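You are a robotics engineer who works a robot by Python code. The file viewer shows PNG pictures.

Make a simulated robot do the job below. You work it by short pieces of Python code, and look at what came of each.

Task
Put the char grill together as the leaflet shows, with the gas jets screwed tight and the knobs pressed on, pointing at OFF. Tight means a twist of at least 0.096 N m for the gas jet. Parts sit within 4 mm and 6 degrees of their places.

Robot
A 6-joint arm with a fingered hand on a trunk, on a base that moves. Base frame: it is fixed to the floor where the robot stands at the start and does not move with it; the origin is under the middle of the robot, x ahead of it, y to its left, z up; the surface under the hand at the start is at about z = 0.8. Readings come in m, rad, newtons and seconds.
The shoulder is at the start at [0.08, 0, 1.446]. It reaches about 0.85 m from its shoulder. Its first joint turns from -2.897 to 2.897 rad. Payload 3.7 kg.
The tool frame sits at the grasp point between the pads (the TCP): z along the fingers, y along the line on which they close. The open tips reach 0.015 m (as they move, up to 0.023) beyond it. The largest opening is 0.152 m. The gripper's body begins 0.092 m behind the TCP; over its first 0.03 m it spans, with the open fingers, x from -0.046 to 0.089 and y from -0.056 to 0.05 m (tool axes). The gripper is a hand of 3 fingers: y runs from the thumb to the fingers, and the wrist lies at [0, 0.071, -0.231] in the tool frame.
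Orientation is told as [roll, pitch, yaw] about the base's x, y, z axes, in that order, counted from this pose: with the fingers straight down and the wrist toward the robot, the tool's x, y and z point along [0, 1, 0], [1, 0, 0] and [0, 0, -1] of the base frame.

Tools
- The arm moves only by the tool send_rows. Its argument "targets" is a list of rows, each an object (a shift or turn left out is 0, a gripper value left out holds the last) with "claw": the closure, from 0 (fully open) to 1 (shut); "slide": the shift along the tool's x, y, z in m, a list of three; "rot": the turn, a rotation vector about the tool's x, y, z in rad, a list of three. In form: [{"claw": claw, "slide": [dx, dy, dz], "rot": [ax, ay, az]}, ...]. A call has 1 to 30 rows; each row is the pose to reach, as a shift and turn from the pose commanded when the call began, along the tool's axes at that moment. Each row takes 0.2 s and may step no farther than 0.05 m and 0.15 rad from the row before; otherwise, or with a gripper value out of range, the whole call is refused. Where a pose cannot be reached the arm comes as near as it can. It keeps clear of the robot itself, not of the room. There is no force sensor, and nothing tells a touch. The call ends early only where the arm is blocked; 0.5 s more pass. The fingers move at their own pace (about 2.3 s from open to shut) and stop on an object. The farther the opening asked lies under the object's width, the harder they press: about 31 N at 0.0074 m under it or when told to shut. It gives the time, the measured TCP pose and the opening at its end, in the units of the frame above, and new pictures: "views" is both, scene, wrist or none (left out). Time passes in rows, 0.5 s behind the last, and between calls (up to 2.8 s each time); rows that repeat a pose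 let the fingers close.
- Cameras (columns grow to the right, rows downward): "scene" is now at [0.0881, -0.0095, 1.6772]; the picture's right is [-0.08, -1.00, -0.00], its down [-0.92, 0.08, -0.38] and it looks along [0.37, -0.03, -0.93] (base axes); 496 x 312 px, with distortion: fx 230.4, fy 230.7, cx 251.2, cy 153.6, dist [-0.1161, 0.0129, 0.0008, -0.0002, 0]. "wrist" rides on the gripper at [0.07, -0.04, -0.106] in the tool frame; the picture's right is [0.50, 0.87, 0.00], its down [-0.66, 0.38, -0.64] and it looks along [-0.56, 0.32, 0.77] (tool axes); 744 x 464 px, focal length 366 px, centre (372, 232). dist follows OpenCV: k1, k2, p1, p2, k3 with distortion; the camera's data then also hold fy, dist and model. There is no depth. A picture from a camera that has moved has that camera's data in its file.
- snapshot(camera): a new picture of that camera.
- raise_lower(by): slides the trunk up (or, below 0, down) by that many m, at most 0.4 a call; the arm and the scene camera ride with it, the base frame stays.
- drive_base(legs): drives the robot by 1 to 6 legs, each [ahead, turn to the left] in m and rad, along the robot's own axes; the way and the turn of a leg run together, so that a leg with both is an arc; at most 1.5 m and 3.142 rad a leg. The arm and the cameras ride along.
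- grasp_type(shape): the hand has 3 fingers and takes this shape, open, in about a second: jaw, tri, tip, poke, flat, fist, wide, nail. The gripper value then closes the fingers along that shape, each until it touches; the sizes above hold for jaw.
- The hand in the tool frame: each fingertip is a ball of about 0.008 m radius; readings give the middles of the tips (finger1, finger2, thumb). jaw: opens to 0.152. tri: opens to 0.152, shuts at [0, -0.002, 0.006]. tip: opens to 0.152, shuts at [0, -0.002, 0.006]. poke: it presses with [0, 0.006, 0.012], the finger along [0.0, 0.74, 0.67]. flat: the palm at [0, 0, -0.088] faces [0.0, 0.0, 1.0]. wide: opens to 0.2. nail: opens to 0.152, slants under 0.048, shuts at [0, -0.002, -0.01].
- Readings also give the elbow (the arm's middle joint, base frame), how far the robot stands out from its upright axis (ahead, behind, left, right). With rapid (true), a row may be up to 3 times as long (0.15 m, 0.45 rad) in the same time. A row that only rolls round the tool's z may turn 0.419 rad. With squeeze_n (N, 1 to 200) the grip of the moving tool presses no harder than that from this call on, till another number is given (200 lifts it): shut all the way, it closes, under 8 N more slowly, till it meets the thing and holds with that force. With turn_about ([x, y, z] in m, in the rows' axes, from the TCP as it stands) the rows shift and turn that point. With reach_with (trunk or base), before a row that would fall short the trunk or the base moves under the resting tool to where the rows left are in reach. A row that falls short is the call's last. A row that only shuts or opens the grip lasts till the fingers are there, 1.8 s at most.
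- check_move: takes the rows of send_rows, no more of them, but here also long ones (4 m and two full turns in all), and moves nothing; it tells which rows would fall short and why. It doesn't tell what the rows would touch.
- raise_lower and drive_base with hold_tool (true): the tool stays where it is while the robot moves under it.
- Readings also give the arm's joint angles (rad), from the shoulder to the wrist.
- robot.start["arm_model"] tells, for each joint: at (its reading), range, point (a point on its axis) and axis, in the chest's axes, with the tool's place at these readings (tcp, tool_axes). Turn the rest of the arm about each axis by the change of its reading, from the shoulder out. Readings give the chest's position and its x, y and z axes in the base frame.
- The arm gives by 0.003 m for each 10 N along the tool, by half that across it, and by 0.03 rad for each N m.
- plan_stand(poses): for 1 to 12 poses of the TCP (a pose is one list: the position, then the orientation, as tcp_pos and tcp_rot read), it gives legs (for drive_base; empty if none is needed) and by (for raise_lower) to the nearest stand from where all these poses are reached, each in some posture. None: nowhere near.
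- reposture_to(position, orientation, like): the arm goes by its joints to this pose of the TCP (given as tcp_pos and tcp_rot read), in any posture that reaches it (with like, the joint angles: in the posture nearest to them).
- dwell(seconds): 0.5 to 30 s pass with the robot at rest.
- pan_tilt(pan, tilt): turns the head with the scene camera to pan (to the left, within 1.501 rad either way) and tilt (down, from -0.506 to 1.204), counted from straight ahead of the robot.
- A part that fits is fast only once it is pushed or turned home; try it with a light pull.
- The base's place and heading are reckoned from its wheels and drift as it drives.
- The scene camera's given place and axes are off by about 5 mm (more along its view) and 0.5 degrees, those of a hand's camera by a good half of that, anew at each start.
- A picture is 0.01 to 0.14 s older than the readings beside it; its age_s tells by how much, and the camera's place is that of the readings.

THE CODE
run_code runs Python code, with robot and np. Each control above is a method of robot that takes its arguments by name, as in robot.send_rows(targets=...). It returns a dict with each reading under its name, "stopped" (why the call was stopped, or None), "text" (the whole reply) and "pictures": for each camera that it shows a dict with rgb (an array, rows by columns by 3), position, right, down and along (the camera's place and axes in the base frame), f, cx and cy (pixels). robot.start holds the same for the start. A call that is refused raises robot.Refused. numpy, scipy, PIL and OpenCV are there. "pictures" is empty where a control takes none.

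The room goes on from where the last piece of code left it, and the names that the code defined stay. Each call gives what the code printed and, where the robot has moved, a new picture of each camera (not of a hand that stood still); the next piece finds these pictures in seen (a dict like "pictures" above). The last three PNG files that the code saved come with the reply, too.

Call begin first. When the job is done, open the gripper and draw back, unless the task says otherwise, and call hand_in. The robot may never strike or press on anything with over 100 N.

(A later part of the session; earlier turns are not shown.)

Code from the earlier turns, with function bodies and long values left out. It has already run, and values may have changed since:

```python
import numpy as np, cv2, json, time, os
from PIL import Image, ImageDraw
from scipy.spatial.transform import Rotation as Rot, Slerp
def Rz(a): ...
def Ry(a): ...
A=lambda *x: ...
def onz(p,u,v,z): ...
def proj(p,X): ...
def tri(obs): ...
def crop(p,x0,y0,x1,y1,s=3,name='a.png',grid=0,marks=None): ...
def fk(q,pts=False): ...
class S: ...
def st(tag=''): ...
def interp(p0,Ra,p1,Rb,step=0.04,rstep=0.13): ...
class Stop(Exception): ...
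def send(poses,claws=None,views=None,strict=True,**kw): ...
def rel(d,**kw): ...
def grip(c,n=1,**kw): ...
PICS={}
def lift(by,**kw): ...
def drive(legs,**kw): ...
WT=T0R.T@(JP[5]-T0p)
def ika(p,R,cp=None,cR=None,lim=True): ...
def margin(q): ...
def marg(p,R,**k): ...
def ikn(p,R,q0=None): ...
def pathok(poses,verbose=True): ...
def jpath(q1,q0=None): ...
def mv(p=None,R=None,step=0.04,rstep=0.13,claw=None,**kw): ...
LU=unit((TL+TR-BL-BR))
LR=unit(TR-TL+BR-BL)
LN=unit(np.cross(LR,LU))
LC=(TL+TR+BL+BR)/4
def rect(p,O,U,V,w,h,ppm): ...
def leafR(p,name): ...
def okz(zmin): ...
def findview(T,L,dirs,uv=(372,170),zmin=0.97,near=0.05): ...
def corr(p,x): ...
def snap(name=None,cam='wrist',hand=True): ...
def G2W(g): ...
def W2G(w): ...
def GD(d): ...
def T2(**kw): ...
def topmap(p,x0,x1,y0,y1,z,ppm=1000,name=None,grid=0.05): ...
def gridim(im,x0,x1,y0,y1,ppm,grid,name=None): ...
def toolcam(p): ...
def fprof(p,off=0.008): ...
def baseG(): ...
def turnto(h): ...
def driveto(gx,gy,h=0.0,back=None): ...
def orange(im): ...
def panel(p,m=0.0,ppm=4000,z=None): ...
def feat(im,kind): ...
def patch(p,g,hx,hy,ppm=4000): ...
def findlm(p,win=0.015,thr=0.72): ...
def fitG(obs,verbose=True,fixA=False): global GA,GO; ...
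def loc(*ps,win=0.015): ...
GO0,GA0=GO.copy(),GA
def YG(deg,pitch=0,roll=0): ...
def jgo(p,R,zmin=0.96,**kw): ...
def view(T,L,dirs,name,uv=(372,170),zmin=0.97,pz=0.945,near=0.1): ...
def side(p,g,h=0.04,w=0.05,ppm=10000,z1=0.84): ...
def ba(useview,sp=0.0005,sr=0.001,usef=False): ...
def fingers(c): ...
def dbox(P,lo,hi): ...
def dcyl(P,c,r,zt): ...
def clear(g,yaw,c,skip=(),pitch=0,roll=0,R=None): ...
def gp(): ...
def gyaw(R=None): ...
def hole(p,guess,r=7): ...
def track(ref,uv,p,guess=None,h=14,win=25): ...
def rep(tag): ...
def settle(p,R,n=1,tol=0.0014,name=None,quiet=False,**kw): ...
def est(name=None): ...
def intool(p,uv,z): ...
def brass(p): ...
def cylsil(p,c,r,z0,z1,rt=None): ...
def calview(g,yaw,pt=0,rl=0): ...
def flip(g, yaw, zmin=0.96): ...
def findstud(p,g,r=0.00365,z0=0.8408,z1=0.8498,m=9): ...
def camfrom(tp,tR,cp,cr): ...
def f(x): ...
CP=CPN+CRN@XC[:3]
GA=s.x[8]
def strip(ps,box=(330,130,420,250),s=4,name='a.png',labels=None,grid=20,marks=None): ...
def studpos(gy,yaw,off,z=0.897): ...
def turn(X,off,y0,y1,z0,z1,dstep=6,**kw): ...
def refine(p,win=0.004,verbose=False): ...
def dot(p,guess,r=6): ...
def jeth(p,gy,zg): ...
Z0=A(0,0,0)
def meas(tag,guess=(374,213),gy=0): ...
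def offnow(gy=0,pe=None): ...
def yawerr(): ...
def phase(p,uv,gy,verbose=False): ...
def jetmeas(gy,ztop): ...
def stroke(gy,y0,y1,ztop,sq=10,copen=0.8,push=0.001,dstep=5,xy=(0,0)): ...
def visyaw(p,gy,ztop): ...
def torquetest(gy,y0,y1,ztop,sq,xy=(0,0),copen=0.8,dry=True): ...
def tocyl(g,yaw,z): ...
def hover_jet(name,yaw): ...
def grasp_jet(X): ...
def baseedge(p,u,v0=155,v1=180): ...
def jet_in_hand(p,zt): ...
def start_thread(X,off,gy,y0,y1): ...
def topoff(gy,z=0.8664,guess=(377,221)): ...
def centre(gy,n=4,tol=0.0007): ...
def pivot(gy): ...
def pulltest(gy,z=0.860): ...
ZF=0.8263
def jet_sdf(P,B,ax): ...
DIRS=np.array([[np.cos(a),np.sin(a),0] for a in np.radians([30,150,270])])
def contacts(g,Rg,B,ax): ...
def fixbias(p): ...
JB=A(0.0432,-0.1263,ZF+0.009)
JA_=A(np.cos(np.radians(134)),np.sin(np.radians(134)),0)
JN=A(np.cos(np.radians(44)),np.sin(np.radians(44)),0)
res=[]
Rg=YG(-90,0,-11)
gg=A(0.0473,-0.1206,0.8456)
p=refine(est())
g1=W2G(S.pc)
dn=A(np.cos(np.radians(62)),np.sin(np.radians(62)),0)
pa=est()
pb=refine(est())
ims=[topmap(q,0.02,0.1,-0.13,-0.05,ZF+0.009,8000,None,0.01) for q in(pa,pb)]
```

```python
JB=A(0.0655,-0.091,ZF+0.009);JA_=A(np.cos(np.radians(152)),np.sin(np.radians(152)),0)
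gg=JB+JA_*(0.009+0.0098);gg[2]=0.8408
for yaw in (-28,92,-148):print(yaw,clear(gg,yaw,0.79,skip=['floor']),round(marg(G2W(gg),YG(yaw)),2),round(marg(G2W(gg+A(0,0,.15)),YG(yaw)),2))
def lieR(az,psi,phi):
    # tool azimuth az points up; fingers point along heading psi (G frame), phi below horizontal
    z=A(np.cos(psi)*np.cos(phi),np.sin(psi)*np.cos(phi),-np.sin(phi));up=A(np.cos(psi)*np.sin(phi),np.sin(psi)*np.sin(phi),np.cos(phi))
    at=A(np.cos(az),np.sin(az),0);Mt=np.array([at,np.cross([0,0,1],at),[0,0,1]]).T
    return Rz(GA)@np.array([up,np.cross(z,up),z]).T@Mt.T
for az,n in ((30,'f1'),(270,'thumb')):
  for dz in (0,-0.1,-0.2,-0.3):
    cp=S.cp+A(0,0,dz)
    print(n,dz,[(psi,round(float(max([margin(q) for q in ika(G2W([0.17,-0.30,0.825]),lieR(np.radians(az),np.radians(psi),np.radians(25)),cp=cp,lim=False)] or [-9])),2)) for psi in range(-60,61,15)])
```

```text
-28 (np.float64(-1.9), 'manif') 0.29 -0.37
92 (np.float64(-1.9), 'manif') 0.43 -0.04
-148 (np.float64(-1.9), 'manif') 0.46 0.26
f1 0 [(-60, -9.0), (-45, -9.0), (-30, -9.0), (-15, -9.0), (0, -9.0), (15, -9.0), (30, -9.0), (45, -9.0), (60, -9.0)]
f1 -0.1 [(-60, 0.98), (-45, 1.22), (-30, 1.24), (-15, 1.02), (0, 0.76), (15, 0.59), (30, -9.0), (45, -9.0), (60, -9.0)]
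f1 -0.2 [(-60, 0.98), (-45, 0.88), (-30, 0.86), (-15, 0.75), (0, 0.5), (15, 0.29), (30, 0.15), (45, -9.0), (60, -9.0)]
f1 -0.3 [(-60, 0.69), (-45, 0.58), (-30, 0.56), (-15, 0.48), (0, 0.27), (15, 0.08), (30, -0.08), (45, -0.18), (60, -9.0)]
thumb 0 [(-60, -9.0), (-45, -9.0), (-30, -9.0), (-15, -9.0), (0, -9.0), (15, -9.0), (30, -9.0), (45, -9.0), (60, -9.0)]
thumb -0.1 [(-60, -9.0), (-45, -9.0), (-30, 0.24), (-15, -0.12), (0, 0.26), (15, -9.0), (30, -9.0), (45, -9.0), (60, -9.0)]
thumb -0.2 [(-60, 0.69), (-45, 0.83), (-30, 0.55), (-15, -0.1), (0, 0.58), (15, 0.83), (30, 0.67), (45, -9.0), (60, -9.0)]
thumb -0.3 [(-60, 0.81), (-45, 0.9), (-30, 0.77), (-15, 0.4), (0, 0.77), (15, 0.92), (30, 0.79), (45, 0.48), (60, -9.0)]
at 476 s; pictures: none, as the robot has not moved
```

```python
mv(G2W([0.05,-0.06,0.93]),YG(-100));mv(G2W([0.03,-0.06,1.0]),YG(-120));flip([0.03,-0.06,1.0],135)
mv(G2W([0.05,-0.07,0.95]),YG(115));mv(G2W([0.05,-0.075,0.91]),YG(95))
Rg=YG(92)
mv(G2W(gg*A(1,1,0)+A(0.001,0,0.866)),Rg,step=0.015);p=refine(est('fallen4'),verbose=True);print('err',(Rz(-GA)@(p['tp']-S.pc)*1000).round(1),Rot.from_matrix(p['tR']@Rg.T).as_rotvec().round(3));fixbias(p)
topmap(p,0.02,0.1,-0.13,-0.05,ZF+0.009,9000,'a.png',0.01)
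```

```text
flip: min z 0.989 max tilt 63 max gx 0.16 39
err [ 1.7 -0.1  0.4] [0.002 0.    0.006]
at 490 s; pictures: scene, wrist, a.png
```

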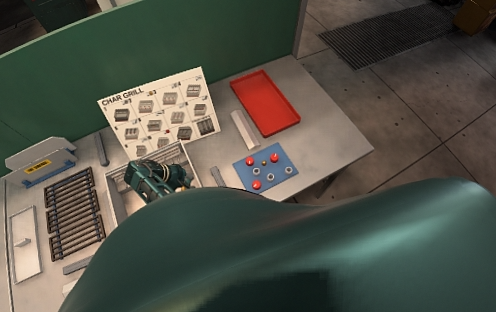

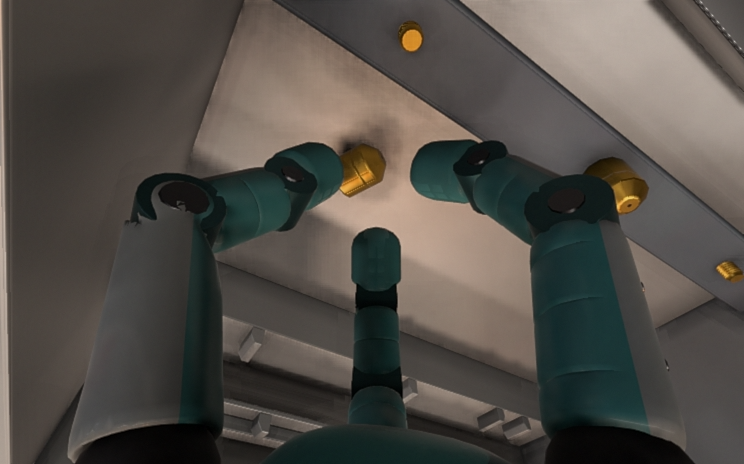

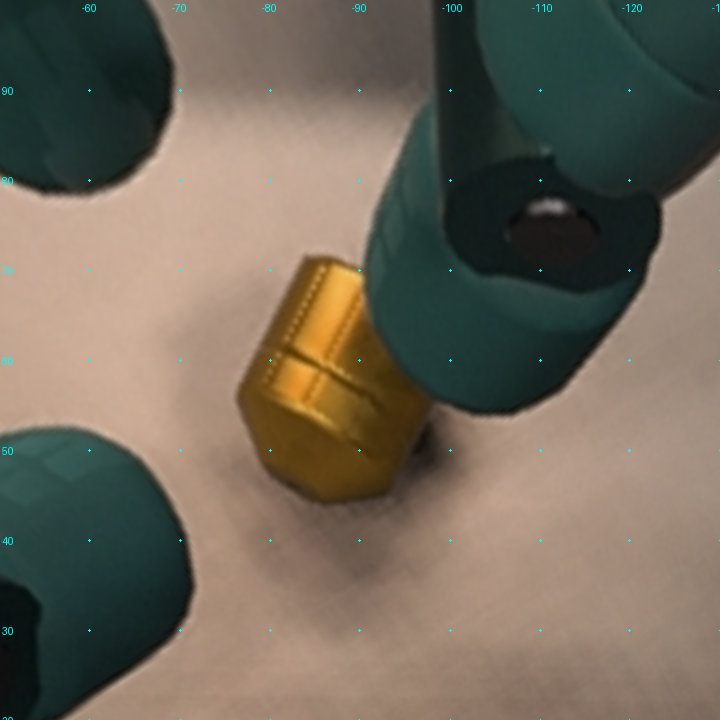

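```python
gg=A(0.0495,-0.0833,0.8402);Rg=YG(91)
mv(G2W(gg+A(0,0,0.008)),Rg,step=0.005);mv(G2W(gg),Rg,step=0.003);pa=est();print('err',(Rz(-GA)@(pa['tp']-S.pc)*1000).round(1))
grip(1.0,6,squeeze_n=8);pb=est();print(S.w,S.tips.tolist())
rel([0,0,0.004],step=0.002);rel([0,0,0.012],step=0.004);pc=est();print(S.w,S.tips.tolist())
strip([pa,pb,pc],box=(310,140,440,260),s=4.5,grid=10)
```

```text
err [ 1.5 -0.5  1.1]
0.0156 [[0.007, 0.0037, 0.0054], [-0.0152, 0.0086, 0.0056], [-0.0001, -0.0179, 0.0065]]
0.0149 [[0.007, 0.0037, 0.0054], [-0.0152, 0.0086, 0.0056], [-0.0001, -0.0179, 0.0065]]
at 496 s; pictures: scene, wrist, a.png
```

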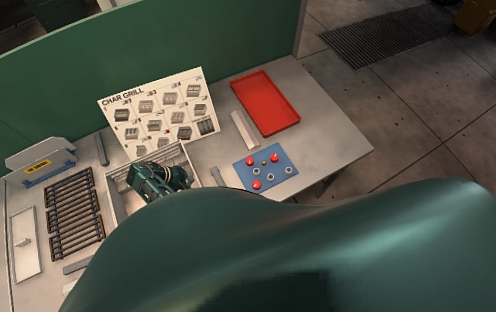

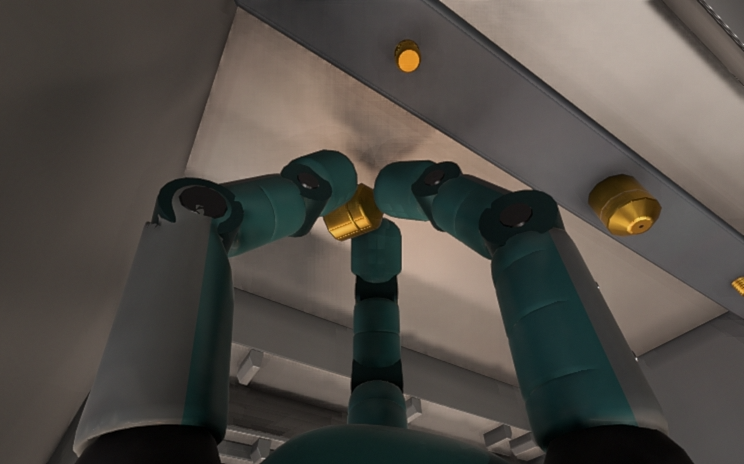

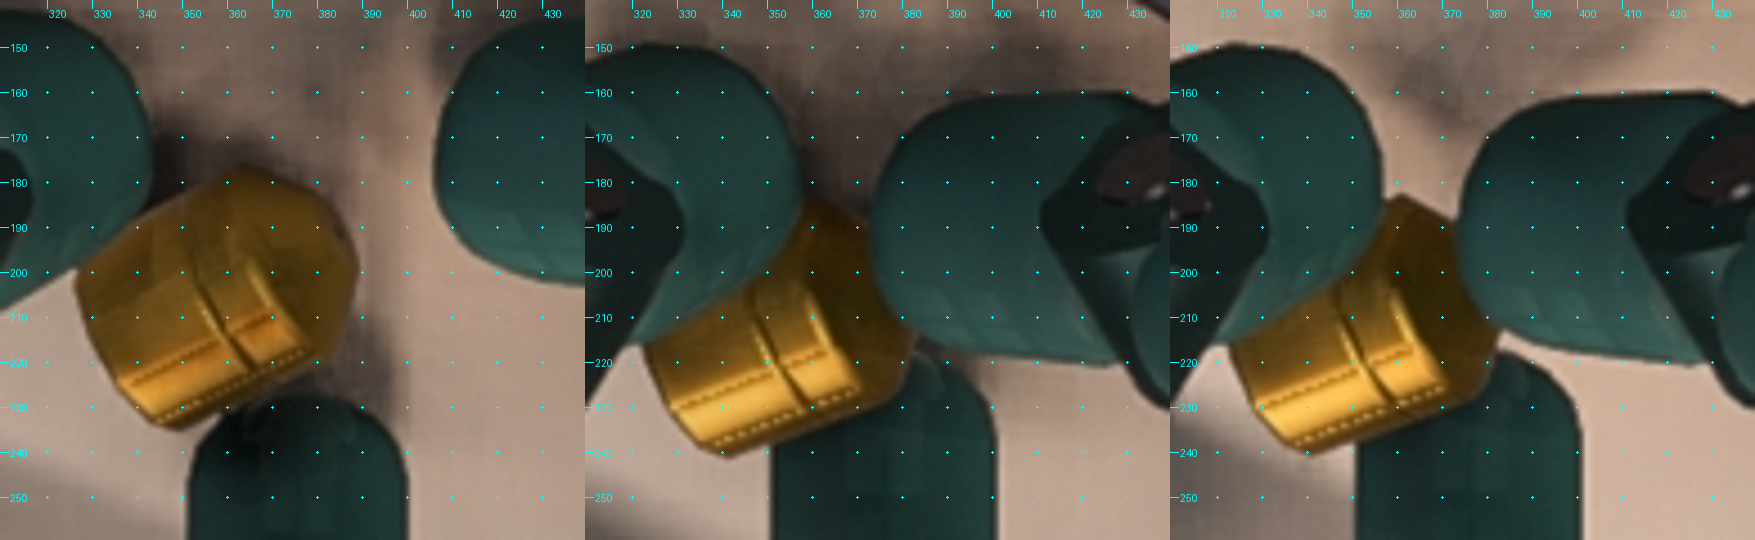

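```python
def toolmap(p,z,x0,x1,y0,y1,ppm=10000,grid=0.005):
    im=rect(toolcam(p),A(x0,y1,z),A(1,0,0),A(0,-1,0),x1-x0,y1-y0,ppm);I=Image.fromarray(im);d=ImageDraw.Draw(I)
    for x in np.arange(np.ceil(x0/grid),x1/grid)*grid:
        d.text(((x-x0)*ppm-6,2),'%d'%round(x*1000),fill=(0,255,255))
        for y in np.arange(np.ceil(y0/grid),y1/grid)*grid:
            X=(x-x0)*ppm;Y_=(y1-y)*ppm;d.ellipse([X-1,Y_-1,X+1,Y_+1],fill=(0,255,255))
    for y in np.arange(np.ceil(y0/grid),y1/grid)*grid: d.text((2,(y1-y)*ppm-5),'%d'%round(y*1000),fill=(0,255,255))
    return I
mv(G2W([0.05,-0.075,0.91]),YG(97),step=0.015);mv(G2W([0.05,-0.075,0.95]),YG(115),step=0.02);mv(G2W([0.05,-0.1,1.0]),YG(130),step=0.02)
p=est();print(S.w,S.tips.tolist());toolmap(p,0.006,-0.035,0.025,-0.03,0.03,12000).save('a.png')
```

```text
0.0145 [[0.0067, 0.0043, 0.0059], [-0.0152, 0.0086, 0.0056], [0.0, -0.0163, 0.0057]]
at 499 s; pictures: scene, wrist, a.png
```

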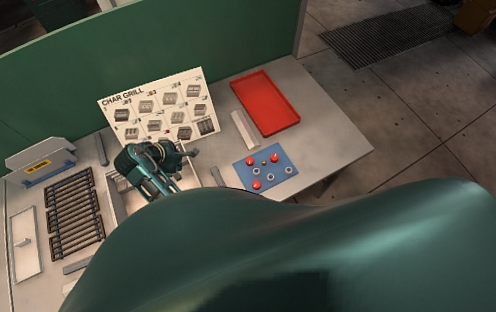

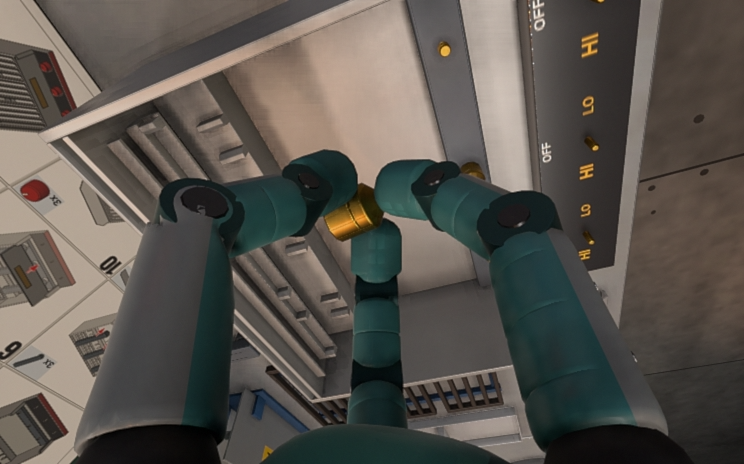

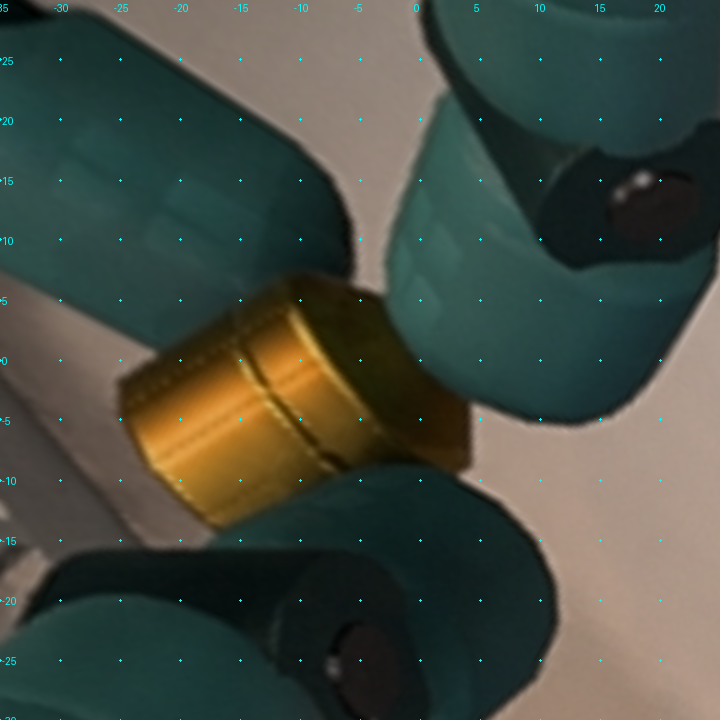

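```python
ZT=0.8053;Bt=A(-0.017,-0.009,0.006);at=A(np.cos(np.radians(31)),np.sin(np.radians(31)),0)
def setpose(phi,psi=5,g=(0.18,-0.31),h=0):
    R=lieR(np.radians(31),np.radians(psi),np.radians(phi));low=Bt+A(0,0,0.009)
    return G2W([g[0],g[1],ZT+h])-R@low,R
for phi in (12,16,20,24):
    p_,R_=setpose(phi);out=[]
    for c in (0.86,0.78):
        P=p_+fingers(c)@R_.T;out.append(round((P[:,2].min()-0.009-ZT)*1000,1))
    body=p_+np.array([[0.05*np.cos(a),0.05*np.sin(a),-0.1] for a in np.arange(0,6.3,0.3)])@R_.T
    print(phi,out,'body',round((body[:,2].min()-ZT)*1000,1),'wrist',W2G(p_+R_@WT),'cam',W2G(p_+R_@CP),[round(float(max([margin(q) for q in ika(p_,R_,cp=S.cp+A(0,0,dz))] or [-9])),2) for dz in(-0.1,-0.13,-0.16,-0.2)])
mv(G2W([0.08,-0.31,1.0]),YG(125),step=0.03)
lift(-0.14,hold_tool=True);st()
p_,R_=setpose(20,h=0.10);print(ika(p_,R_),pathok(interp(S.pc,S.Rc,p_,R_,0.02,0.08)))
```

```text
12 [np.float64(-2.5), np.float64(-4.4)] body -6.0 wrist [-0.0425 -0.3893  0.9107] cam [ 0.0651 -0.247   0.887 ] [0.63, 0.71, 0.64, 0.56]
16 [np.float64(0.5), np.float64(-2.3)] body 2.3 wrist [-0.0346 -0.3886  0.9264] cam [ 0.071  -0.2465  0.8944] [0.75, 0.68, 0.61, 0.52]
20 [np.float64(2.2), np.float64(-0.4)] body 10.6 wrist [-0.0257 -0.3878  0.9415] cam [ 0.0774 -0.2459  0.9014] [0.73, 0.64, 0.57, 0.48]
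24 [np.float64(3.9), np.float64(1.2)] body 18.8 wrist [-0.0157 -0.3869  0.956 ] cam [ 0.0844 -0.2453  0.9079] [0.69, 0.6, 0.52, 0.43]
 t=504 p [ 0.5546 -0.4198  0.9999] rpy [-0.002 -0.003  2.369] w=0.0146 err(mm) [0. 0. 0.] rot [0. 0. 0.] q [ 0.25  0.49  0.    1.96 -0.45 -1.86 -2.69] stop None
path fails at 6 [ 0.5706 -0.4166  0.9874] [-0.099  -0.2996  1.9314] None [ 0.3575  0.5898  0.      1.7581 -0.3565 -2.0056 -2.3191]
[array([ 0.6445,  0.2575,  0.    ,  1.5517,  0.9544, -1.6144,  0.0778])] False
at 504 s; pictures: scene, wrist
```

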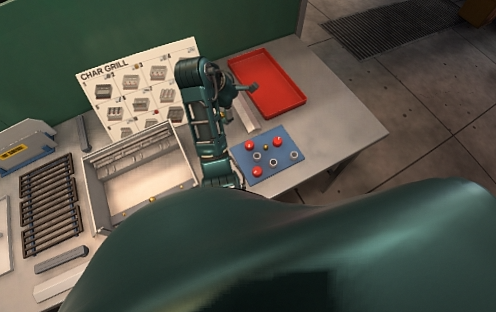

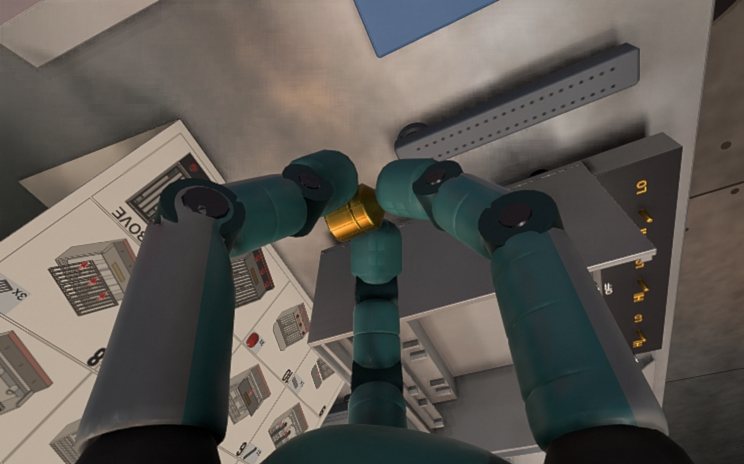

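```python
toG0=lambda w:(A(w)-GO0)@Rz(GA0)
LCg=toG0(LC);LNg=Rz(-GA0)@LN;LRg=Rz(-GA0)@LR;LUg=Rz(-GA0)@LU
OBST={'grill':([-.056,-.158,.8],[.214,.158,.936]),'fascia':([-.12,-.158,.8],[-.05,.158,.86]),'table':([-.157,-.93,.7],[.56,3,.806]),'mat':([-.09,-.535,.8],[.075,-.31,.837]),'redtray':([.13,-.72,.8],[.53,-.48,.84]),'back':([.55,-1,.7],[.7,3,1.35]),'rack':([.41,.32,.8],[.52,.66,.95]),'left':([-.13,.18,.8],[.54,.70,.85]),'b1':([-.1,-.255,.8],[.11,-.22,.83]),'r3':([.09,-.46,.8],[.32,-.40,.83])}
def robotpts(p,R,q,c=None,held=None):
    c=float(np.interp(S.w,[0,0.152],[1,0])) if c is None else c
    P=[np.c_[A(p)+fingers(c)@R.T,np.full(54,0.009)]]
    H=np.array([[0,0,-0.125,0.052],[0,0.02,-0.17,0.05],[0,0.071,-0.231,0.06],[0.07,-0.04,-0.112,0.024]]);P.append(np.c_[A(p)+H[:,:3]@R.T,H[:,3]])
    if q is not None:
        J=S.cp+fk(q,True)[2]@S.cR.T;P.append(np.c_[np.linspace(J[3],J[5],6),np.full(6,0.06)])
    if held is not None: P.append(np.c_[A(p)+held@R.T,np.zeros(len(held))])
    return np.concatenate(P)
def envclear(p,R,q=None,skip=(),**k):
    P=robotpts(p,R,q,**k);G=W2G(P[:,:3]);out={n:(dbox(G,*b)-P[:,3]).min() for n,b in OBST.items() if n not in skip}
    if 'leaf' not in skip:
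        L=np.c_[(G-LCg)@LRg,(G-LCg)@LUg,(G-LCg)@LNg];out['leaf']=(dbox(L,[-.215,-.16,-.1],[.215,.16,0.003])-P[:,3]).min()
    n=min(out,key=out.get);return round(float(out[n]),3),n
def pathclear(ps,**k):
    q=S.q;best=(9,'')
    for p,R in ps:
        n=ikn(p,R,q)
        if n is None: return (-9,'ik')
        q=n;best=min(best,envclear(p,R,q,**k))
    return best
def jmove(p,R,minc=0.015,q=None,do=True,**k):
    q=ikn(p,R) if q is None else q
    if q is None: raise Stop('no ik')
    ps=jpath(q);ps[-1]=(A(p),R);c=pathclear(ps,**k);print('jmove',len(ps),'clearance',c)
    if not do: return c
    if c[0]<minc: raise Stop('too close')
    return send(ps)
p_,R_=setpose(24,g=(0.16,-0.31),h=0.12)
jmove(p_,R_);st();print(S.tips.tolist())
p_,R_=setpose(22,h=0.0);print(envclear(p_,R_,ikn(p_,R_),skip=['table']))
```

```text
jmove 29 clearance (0.073, 'grill')
 t=511 p [ 0.6288 -0.4035  0.9488] rpy [ 1.092 -0.488 -1.062] w=0.0143 err(mm) [ 0.6  0.9 -0.1] rot [0.002 0.001 0.001] q [ 0.65  0.25  0.    1.7   0.93 -1.74  0.22] stop None
[[0.0078, 0.0034, 0.0055], [-0.0152, 0.0086, 0.0056], [0.0, -0.0163, 0.0057]]
(-0.013, 'mat')
at 511 s; pictures: scene, wrist
```

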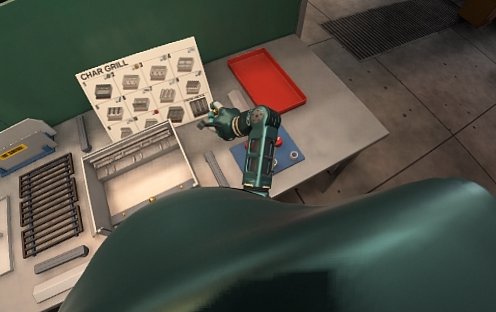

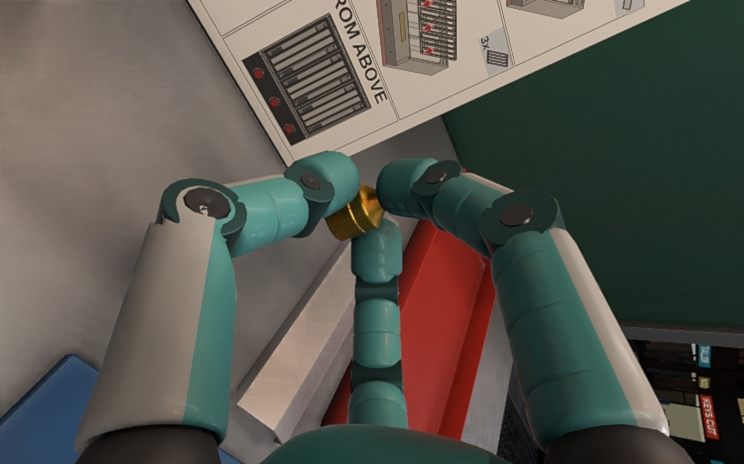

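```python
OBST['mat']=([-.08,-.52,.8],[.066,-.338,.837])
gS=(0.195,-0.298)
p_,R_=setpose(22,g=gS);print(envclear(p_,R_,ikn(p_,R_),skip=['table']),marg(p_,R_))
mv(*setpose(22,g=gS,h=0.03),step=0.02);ps=[]
for h in (0.008,0.004,0.0015,-0.001):
    mv(*setpose(22,g=gS,h=h),step=0.006);p=est();ps.append(p);print(h,'err',(Rz(-GA)@(S.pe-S.pc)*1000).round(1),S.tips.tolist())
strip(ps,box=(280,130,420,270),s=3.3,grid=20)
```

```text
(-0.002, 'mat') 0.6446142138160471
0.008 err [ 0.2 -0.7  0. ] [[0.0069, 0.0045, 0.0044], [-0.0152, 0.0086, 0.0056], [-0.0004, -0.0161, 0.0044]]
0.004 err [ 1.  -0.8 -1. ] [[0.0069, 0.0045, 0.0044], [-0.0152, 0.0086, 0.0056], [-0.0004, -0.0161, 0.0044]]
0.0015 err [ 1.3 -0.1 -1. ] [[0.0069, 0.0045, 0.0044], [-0.015, 0.0078, 0.0057], [0.0003, -0.0169, 0.0047]]
-0.001 err [0.4 1.2 0. ] [[0.0069, 0.0045, 0.0044], [-0.015, 0.0078, 0.0057], [0.0003, -0.0169, 0.0047]]
at 516 s; pictures: scene, wrist, a.png
```

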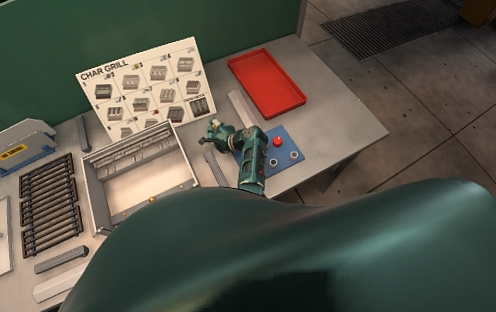

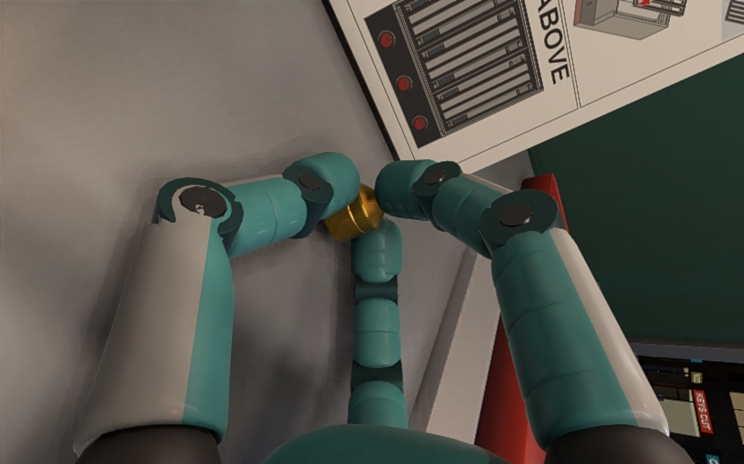

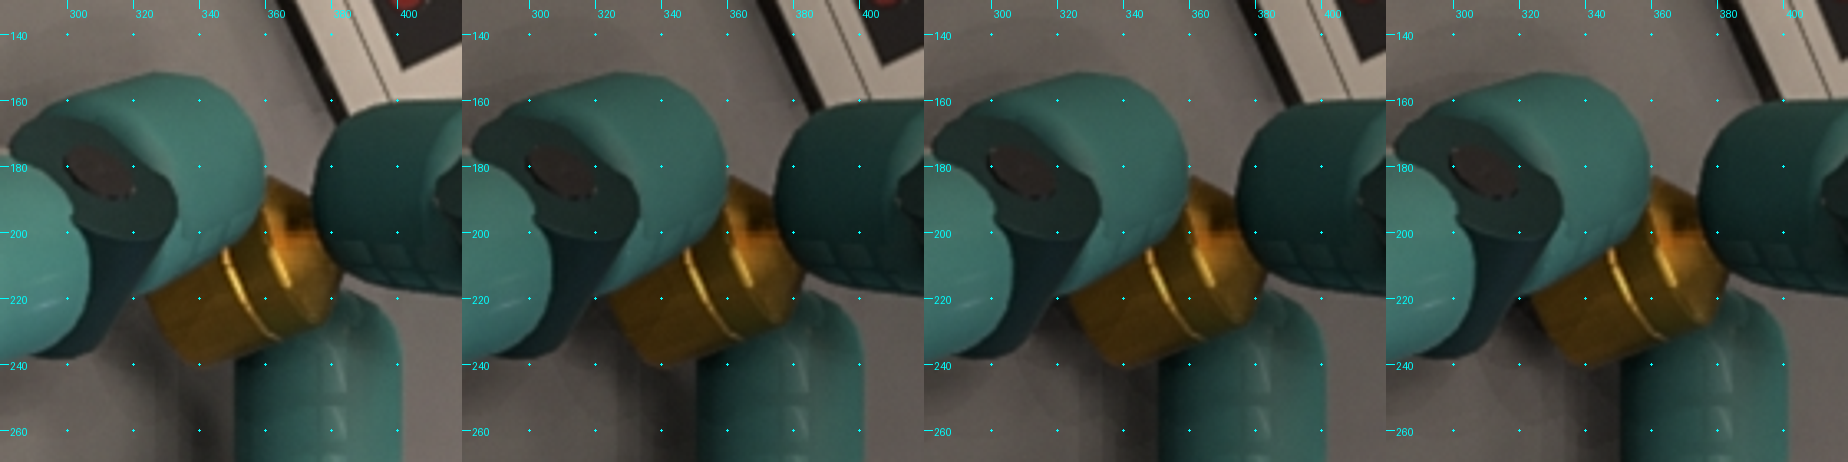

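```python
ps=[]
for h in (-0.0025,-0.004,-0.0055):
    mv(*setpose(22,g=gS,h=h),step=0.006);p=est();ps.append(p);e=Rz(-GA)@(S.pe-S.pc)*1000;print(h,'err',e.round(1),S.tips.tolist())
    if e[2]>1.0: break
strip(ps,box=(280,130,420,270),s=4,grid=20)
```

```text
-0.0025 err [-0.1  1.2 -0.2] [[0.0082, 0.0039, 0.0056], [-0.015, 0.0078, 0.0057], [0.0002, -0.0166, 0.0065]]
-0.004 err [1.  0.1 0.2] [[0.0075, 0.0039, 0.0055], [-0.0138, 0.0079, 0.0046], [0.0002, -0.0166, 0.0065]]
-0.0055 err [-0.5 -0.5  0. ] [[0.0075, 0.0039, 0.0055], [-0.0138, 0.0079, 0.0046], [0.0002, -0.0166, 0.0065]]
at 518 s; pictures: scene, wrist, a.png
```

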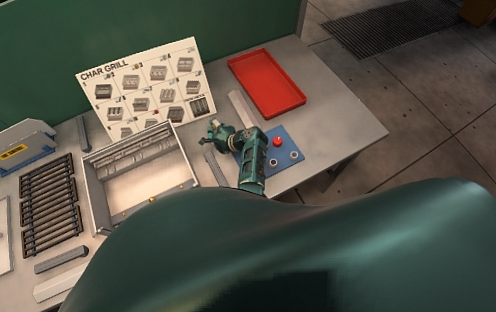

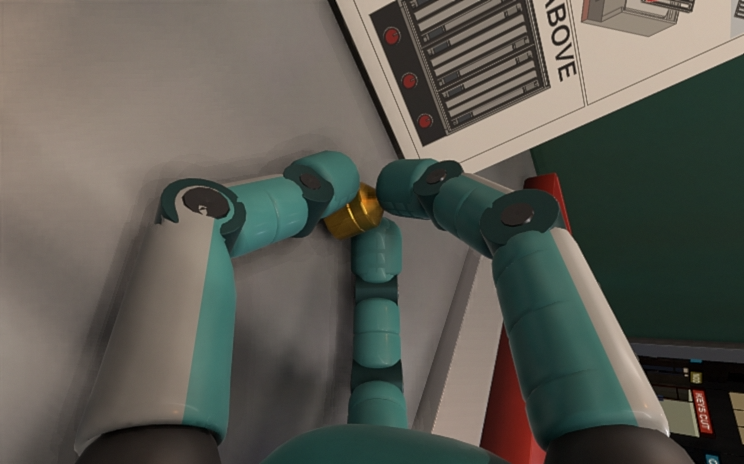

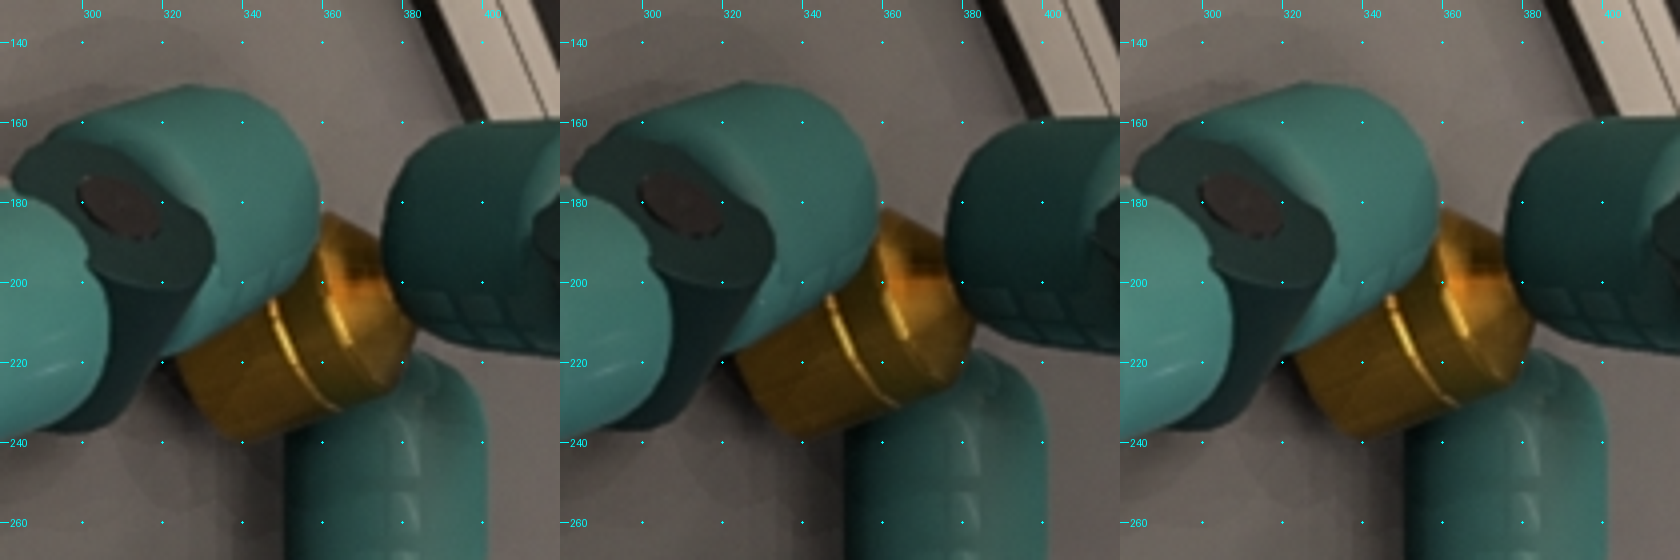

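```python
mv(*setpose(22,g=gS,h=-0.002),step=0.006)
grip(0.85,3);pa=est();grip(0.8,3);pb=est();print(S.w)
strip([pa,pb],box=(280,130,420,270),s=5,grid=20)
```

```text
0.0309
at 521 s; pictures: scene, wrist, a.png
```

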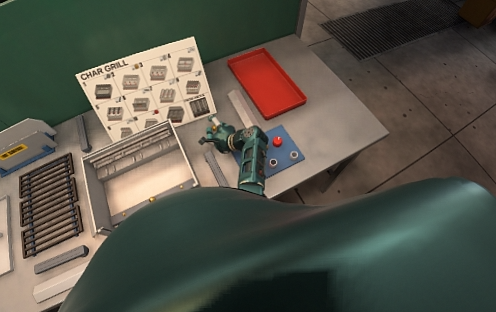

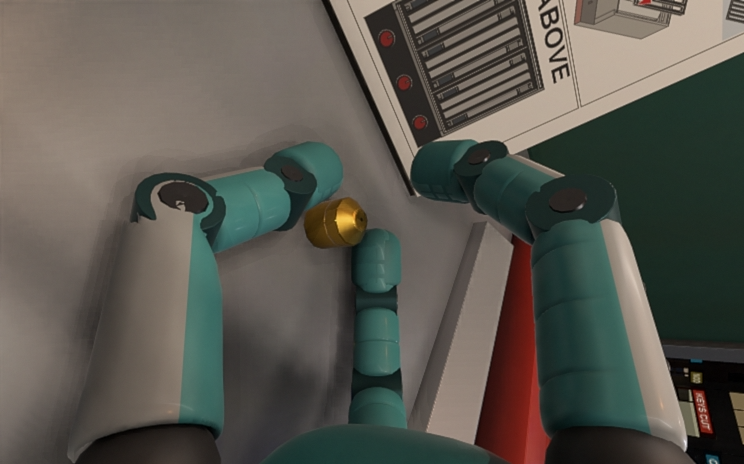

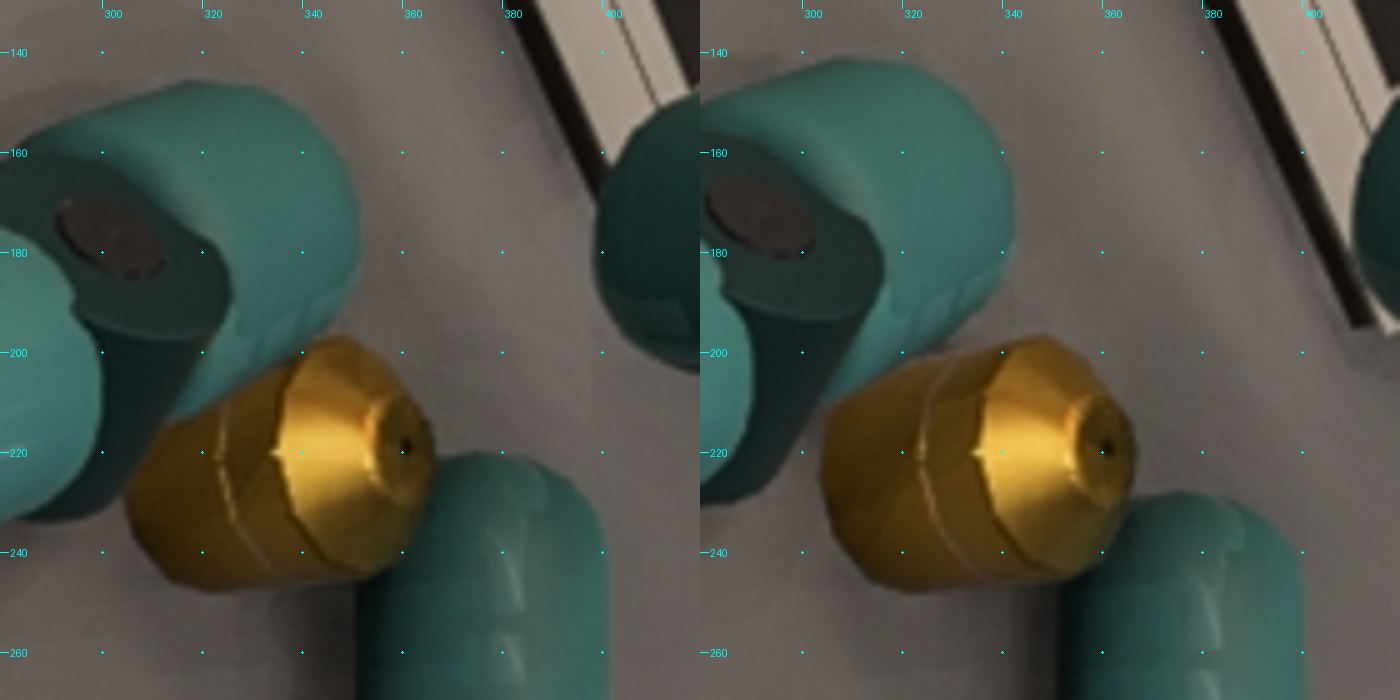

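```python
PICS['stood']=pb;print('top',W2G(onz(pb,361,219,0.8268)),W2G(onz(pb,361,219,0.822)))
rel([0,0,0.006],step=0.003);grip(0.74);rel([0,0,0.04],step=0.01);mv(*setpose(24,g=(0.16,-0.31),h=0.12))
for yaw in (-130,-150,150): print(yaw,marg(G2W([0.19,-0.3,0.92]),YG(yaw)),marg(G2W([0.19,-0.3,0.825]),YG(yaw)))
jmove(G2W([0.185,-0.3,0.93]),YG(-140));p=est('stood2');crop(p,300,60,450,250,4,'a.png',20)
```

```text
top [ 0.1792 -0.2939  0.8268] [ 0.1845 -0.2977  0.822 ]
-130 0.4023236676335049 0.6932239175888575
-150 0.5401796524227183 0.8320109838611787
150 0.1467860222564381 0.22262826533614222
jmove 16 clearance (0.069, 'r3')
at 528 s; pictures: scene, wrist, a.png
```

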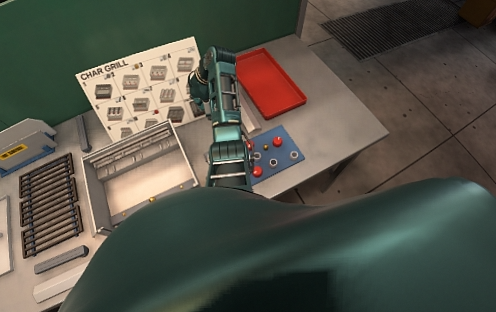

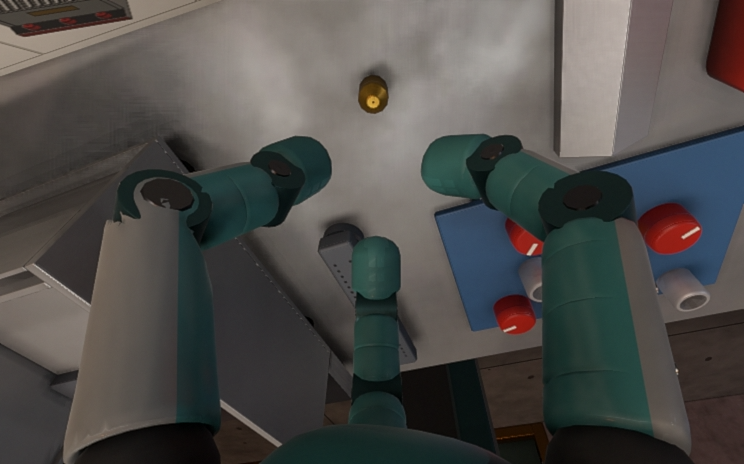

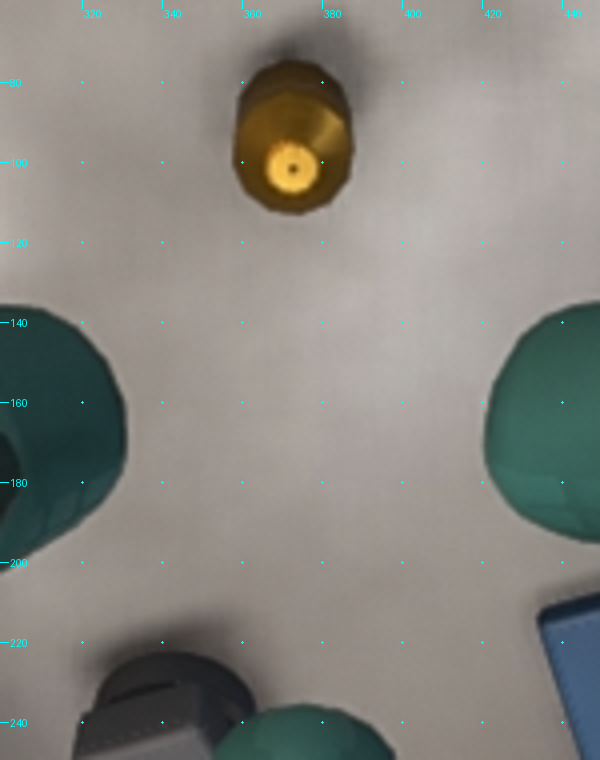

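```python
uv,q=dot(p,(372.7,101.6),3);X,e=tri([(PICS['stood'],361,219),(p,*uv)]);print(W2G(X),e,uv)
XJ=X.copy()
p2=settle(A(X[0],X[1],X[2]+0.02),YG(-140),claw=0.8);uv2,q=dot(p2,proj(p2,X),7);X,e=tri([(PICS['stood'],361,219),(p,*uv),(p2,*uv2)]);print(W2G(X),e,W2G(onz(p2,*uv2,X[2])))
```

```text
[ 0.1848 -0.2975  0.8219] [[-0.2, -0.9], [0.6, 0.1]] [372.847  101.7288]
settle 1 err mm [-0.8  1.2 -0.7] rot [ 0.001 -0.    -0.001]
[ 0.1847 -0.2971  0.8221] [[-0.3, -1.6], [0.0, 0.6], [1.4, -0.5]] [ 0.1847 -0.2965  0.8221]
at 530 s; pictures: scene, wrist
```

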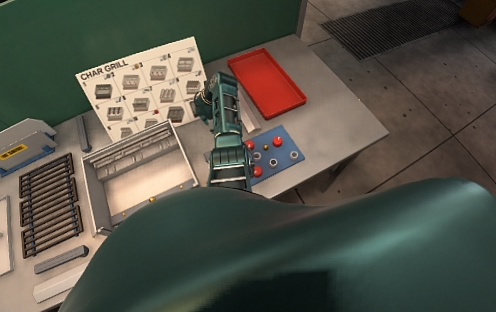

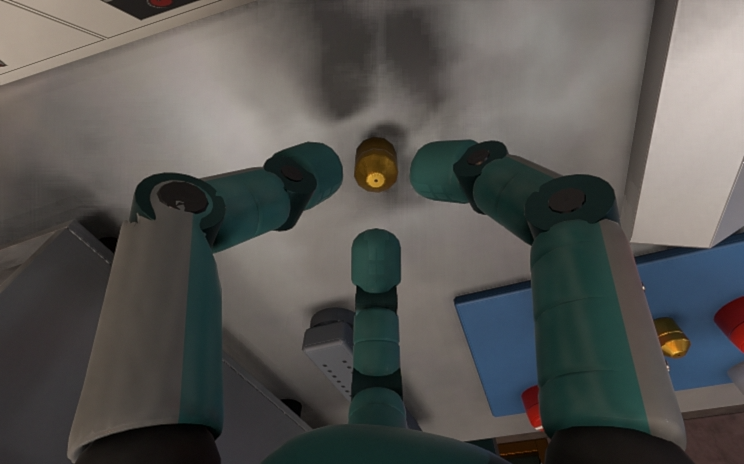

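```python
ZT=0.8005;OBST['table'][1][2]=0.801
TIPC=A(0,0,0.0055)
def leanpose(gy,yaw,lean,zc,off=Z0):
    # pose with the fingertips' centre on the stud's axis at height zc, leaning away from the near wall
    R=YG(yaw,0,lean*np.sign(gy));return G2W([0.0003,gy,zc])-R@(TIPC+off),R
def minlean(gy,yaw,c,zc=0.856,need=2.0):
    for l in np.arange(0,16,0.5):
        p_,R_=leanpose(gy,yaw,l,zc)
        if clear(W2G(p_),0,c,R=R_,skip=['manif','floor','studR','studL','jetM','jetR'])[0]>=need: return l
    return 99
print([(y,float(minlean(-0.101,y,0.875))) for y in range(-150,-25,10)])
def chestat(gx,gy,h,z):
    w=G2W([gx,gy,0]);return A(w[0],w[1],z),Rz(GA+h)
print('chest now',W2G(S.cp),baseG())
LEAN={s:np.array([minlean(s*0.101,y,0.875) for y in range(0,120,5)]) for s in (1,-1)}
def leanof(gy,yaw): return float(np.interp(yaw%120,np.arange(0,125,5),np.r_[LEAN[np.sign(gy)],LEAN[np.sign(gy)][0]]))
for gy,by in ((-0.101,-0.17),(0.101,-0.17),(0.101,0.0),(0.101,0.1)):
  for bx in (-0.36,-0.38,-0.40,-0.42,-0.44,-0.46,-0.48):
    cp,cR=chestat(bx,by,0,1.477);ys=np.arange(-200,221,10);m=np.array([marg(*leanpose(gy,y,leanof(gy,y),0.853),cp=cp,cR=cR) for y in ys])
    print(gy,by,bx,''.join('#' if x>0.08 else '+' if x>0.02 else '.' if x>-1 else ' ' for x in m))
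```

```text
[(-150, 9.0), (-140, 8.0), (-130, 5.5), (-120, 1.5), (-110, 0.0), (-100, 0.0), (-90, 0.0), (-80, 0.5), (-70, 5.5), (-60, 1.5), (-50, 5.5), (-40, 8.0), (-30, 9.0)]
chest now [-0.4153 -0.166   1.3341] [-0.416  -0.1632  0.0198]
-0.101 -0.17 -0.36 ####.###########+...........+###########.##
-0.101 -0.17 -0.38 ###+.###########+..........+###########+.##
-0.101 -0.17 -0.4 ###+.###########++........++###########+.##
-0.101 -0.17 -0.42 ###..############+........+############..##
-0.101 -0.17 -0.44 ###..#############+++.++++#############..##
-0.101 -0.17 -0.46 ###..##################################..##
-0.101 -0.17 -0.48 ###.+#############        #############.+##
0.101 -0.17 -0.36 ######.+################+#################.
0.101 -0.17 -0.38 ######.###################################.
0.101 -0.17 -0.4 ######.############# ####  # #############.
0.101 -0.17 -0.42 ######.###########             ###########.
0.101 -0.17 -0.44 #####+.#########                #########+.
0.101 -0.17 -0.46 #####+.########                  ########+.
0.101 -0.17 -0.48 #####.+#######                   ########.+
0.101 0.0 -0.36 ###..###########+..........++##########..##
0.101 0.0 -0.38 ###..###########+..........+###########..##
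0.101 0.0 -0.4 ###..############+........+############..##
0.101 0.0 -0.42 ###..############++......++############..##
0.101 0.0 -0.44 ###..##############++++++##############..##
0.101 0.0 -0.46 ###.+##################################.+##
0.101 0.0 -0.48 ###.+#############      ###############.+##
0.101 0.1 -0.36 #..###########+...........+##########..####
0.101 0.1 -0.38 #..###########+..........+###########..####
0.101 0.1 -0.4 #+.############..........+###########+.####
0.101 0.1 -0.42 #+.############+........+############+.####
0.101 0.1 -0.44 #+.#############++....++#############+.####
0.101 0.1 -0.46 #+.##################################+.####
0.101 0.1 -0.48 #+.###############    ###############+.####
at 530 s; pictures: none, as the robot has not moved
```

```python
def grasp_jet(X,ztop):
    settle(A(X[0],X[1],ztop-0.0043),S.Rc,step=0.006)
    grip(1.0,4,squeeze_n=10);p=est();uv,q=dot(p,(375,219),8);print('w',S.w,'hole',uv,q,'z',S.pe[2]);zt=S.pe[2]-ztop
    rel([0,0,0.03],step=0.008);return zt,p
Xj=onz(p2,*uv2,0.822);zt,pg=grasp_jet(Xj,0.822)
mv(G2W([0.15,-0.3,0.93]),step=0.03)
lift(S.r['trunk travel left (down, up)'][1]-0.002);st();print(S.r['trunk travel left (down, up)'])
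mv(G2W([0.05,-0.25,1.02]),YG(-135))
drive([[-0.045,0]]);print(baseG())
mv(G2W([0.02,0.0,0.99]),YG(-125));p=est();loc(p);top,base=jet_in_hand(p,zt)
```

```text
settle 1 err mm [-0.4  0.7  0.1] rot [ 0.001 -0.    -0.001]
w 0.0146 hole [377.9618 217.3646] 0.52 z 0.8177824420391664
 t=538 p [ 0.6236 -0.3969  1.0733] rpy [ 0.     0.001 -2.263] w=0.0152 err(mm) [0. 0. 0.] rot [0. 0. 0.] q [ 0.42  0.6   0.    1.45  0.61 -1.67  2.22] stop None
[-0.838, 0.002]
base [-0.0031 -0.3757  0.2   ] None
[-0.4617 -0.1674  0.0188]
too few landmarks 2
hole [377.7 216.1] 0.63 base edge 167.3 top [ 0.5  0.3 -4.2] base [-0.4  1.3 17.3]
at 543 s; pictures: scene, wrist
```

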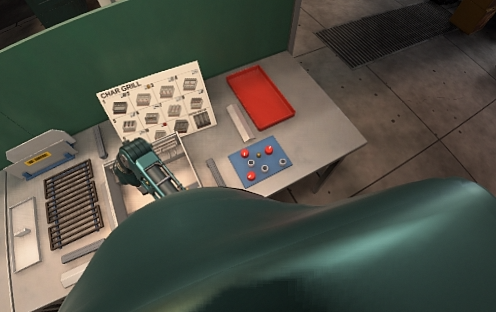

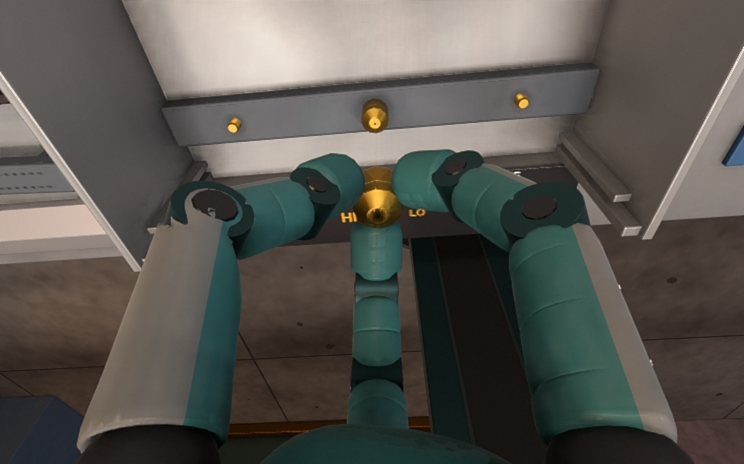

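```python
mv(G2W([-0.07,0.0,0.98]),YG(-120));p1=est();loc(p1)
mv(G2W([-0.02,-0.06,1.0]),YG(-120));flip([-0.02,-0.06,1.0],140)
mv(G2W([-0.08,-0.06,0.98]),YG(130));p2=est();loc(p1,p2,win=0.005)
mv(G2W([0,-0.101,0.98]),YG(146));mv(G2W([0,-0.101,0.94]))
p=est();top,base=jet_in_hand(p,zt);off=base*A(1,1,0);STUDS={'L':.101}
X,p=studpos(-0.101,150,off);top,base=jet_in_hand(p,zt);off=base*A(1,1,0)
p=refine(p,verbose=True);print('bias',(Rz(-GA)@(p['tp']-S.pc)*1000).round(1))
ys=np.arange(156,-161,-4);print(min(marg(*leanpose(-0.101,y,leanof(-0.101,y),0.853,off)) for y in ys))
```

```text
G shift mm [-1.09  0.26] deg 0.05 n 9 rms px 0.3
G shift mm [0. 0.] deg -0.0 n 9 rms px 0.3
flip: min z 0.992 max tilt 64 max gx 0.11 40
G shift mm [-0.1  -0.17] deg -0.05 n 15 rms px 0.36
G shift mm [-0.  0.] deg 0.0 n 15 rms px 0.36
hole [378.4 217.5] 0.56 base edge 167.6 top [ 0.1  0.9 -4.2] base [-0.3  1.6 17.3]
stud seen at [   0.7 -101.8  850.3] ratio 1.00 tool err [ 0.3  0.1 -1.2]
hole [378.3 218. ] 0.58 base edge 167.7 top [-0.1  1.  -4.2] base [-0.4  1.6 17.3]
refine n 5 [-0.3  0.9  0.3]
bias [ 0.2  1.  -0.8]
0.027343174247986823
at 560 s; pictures: scene, wrist
```

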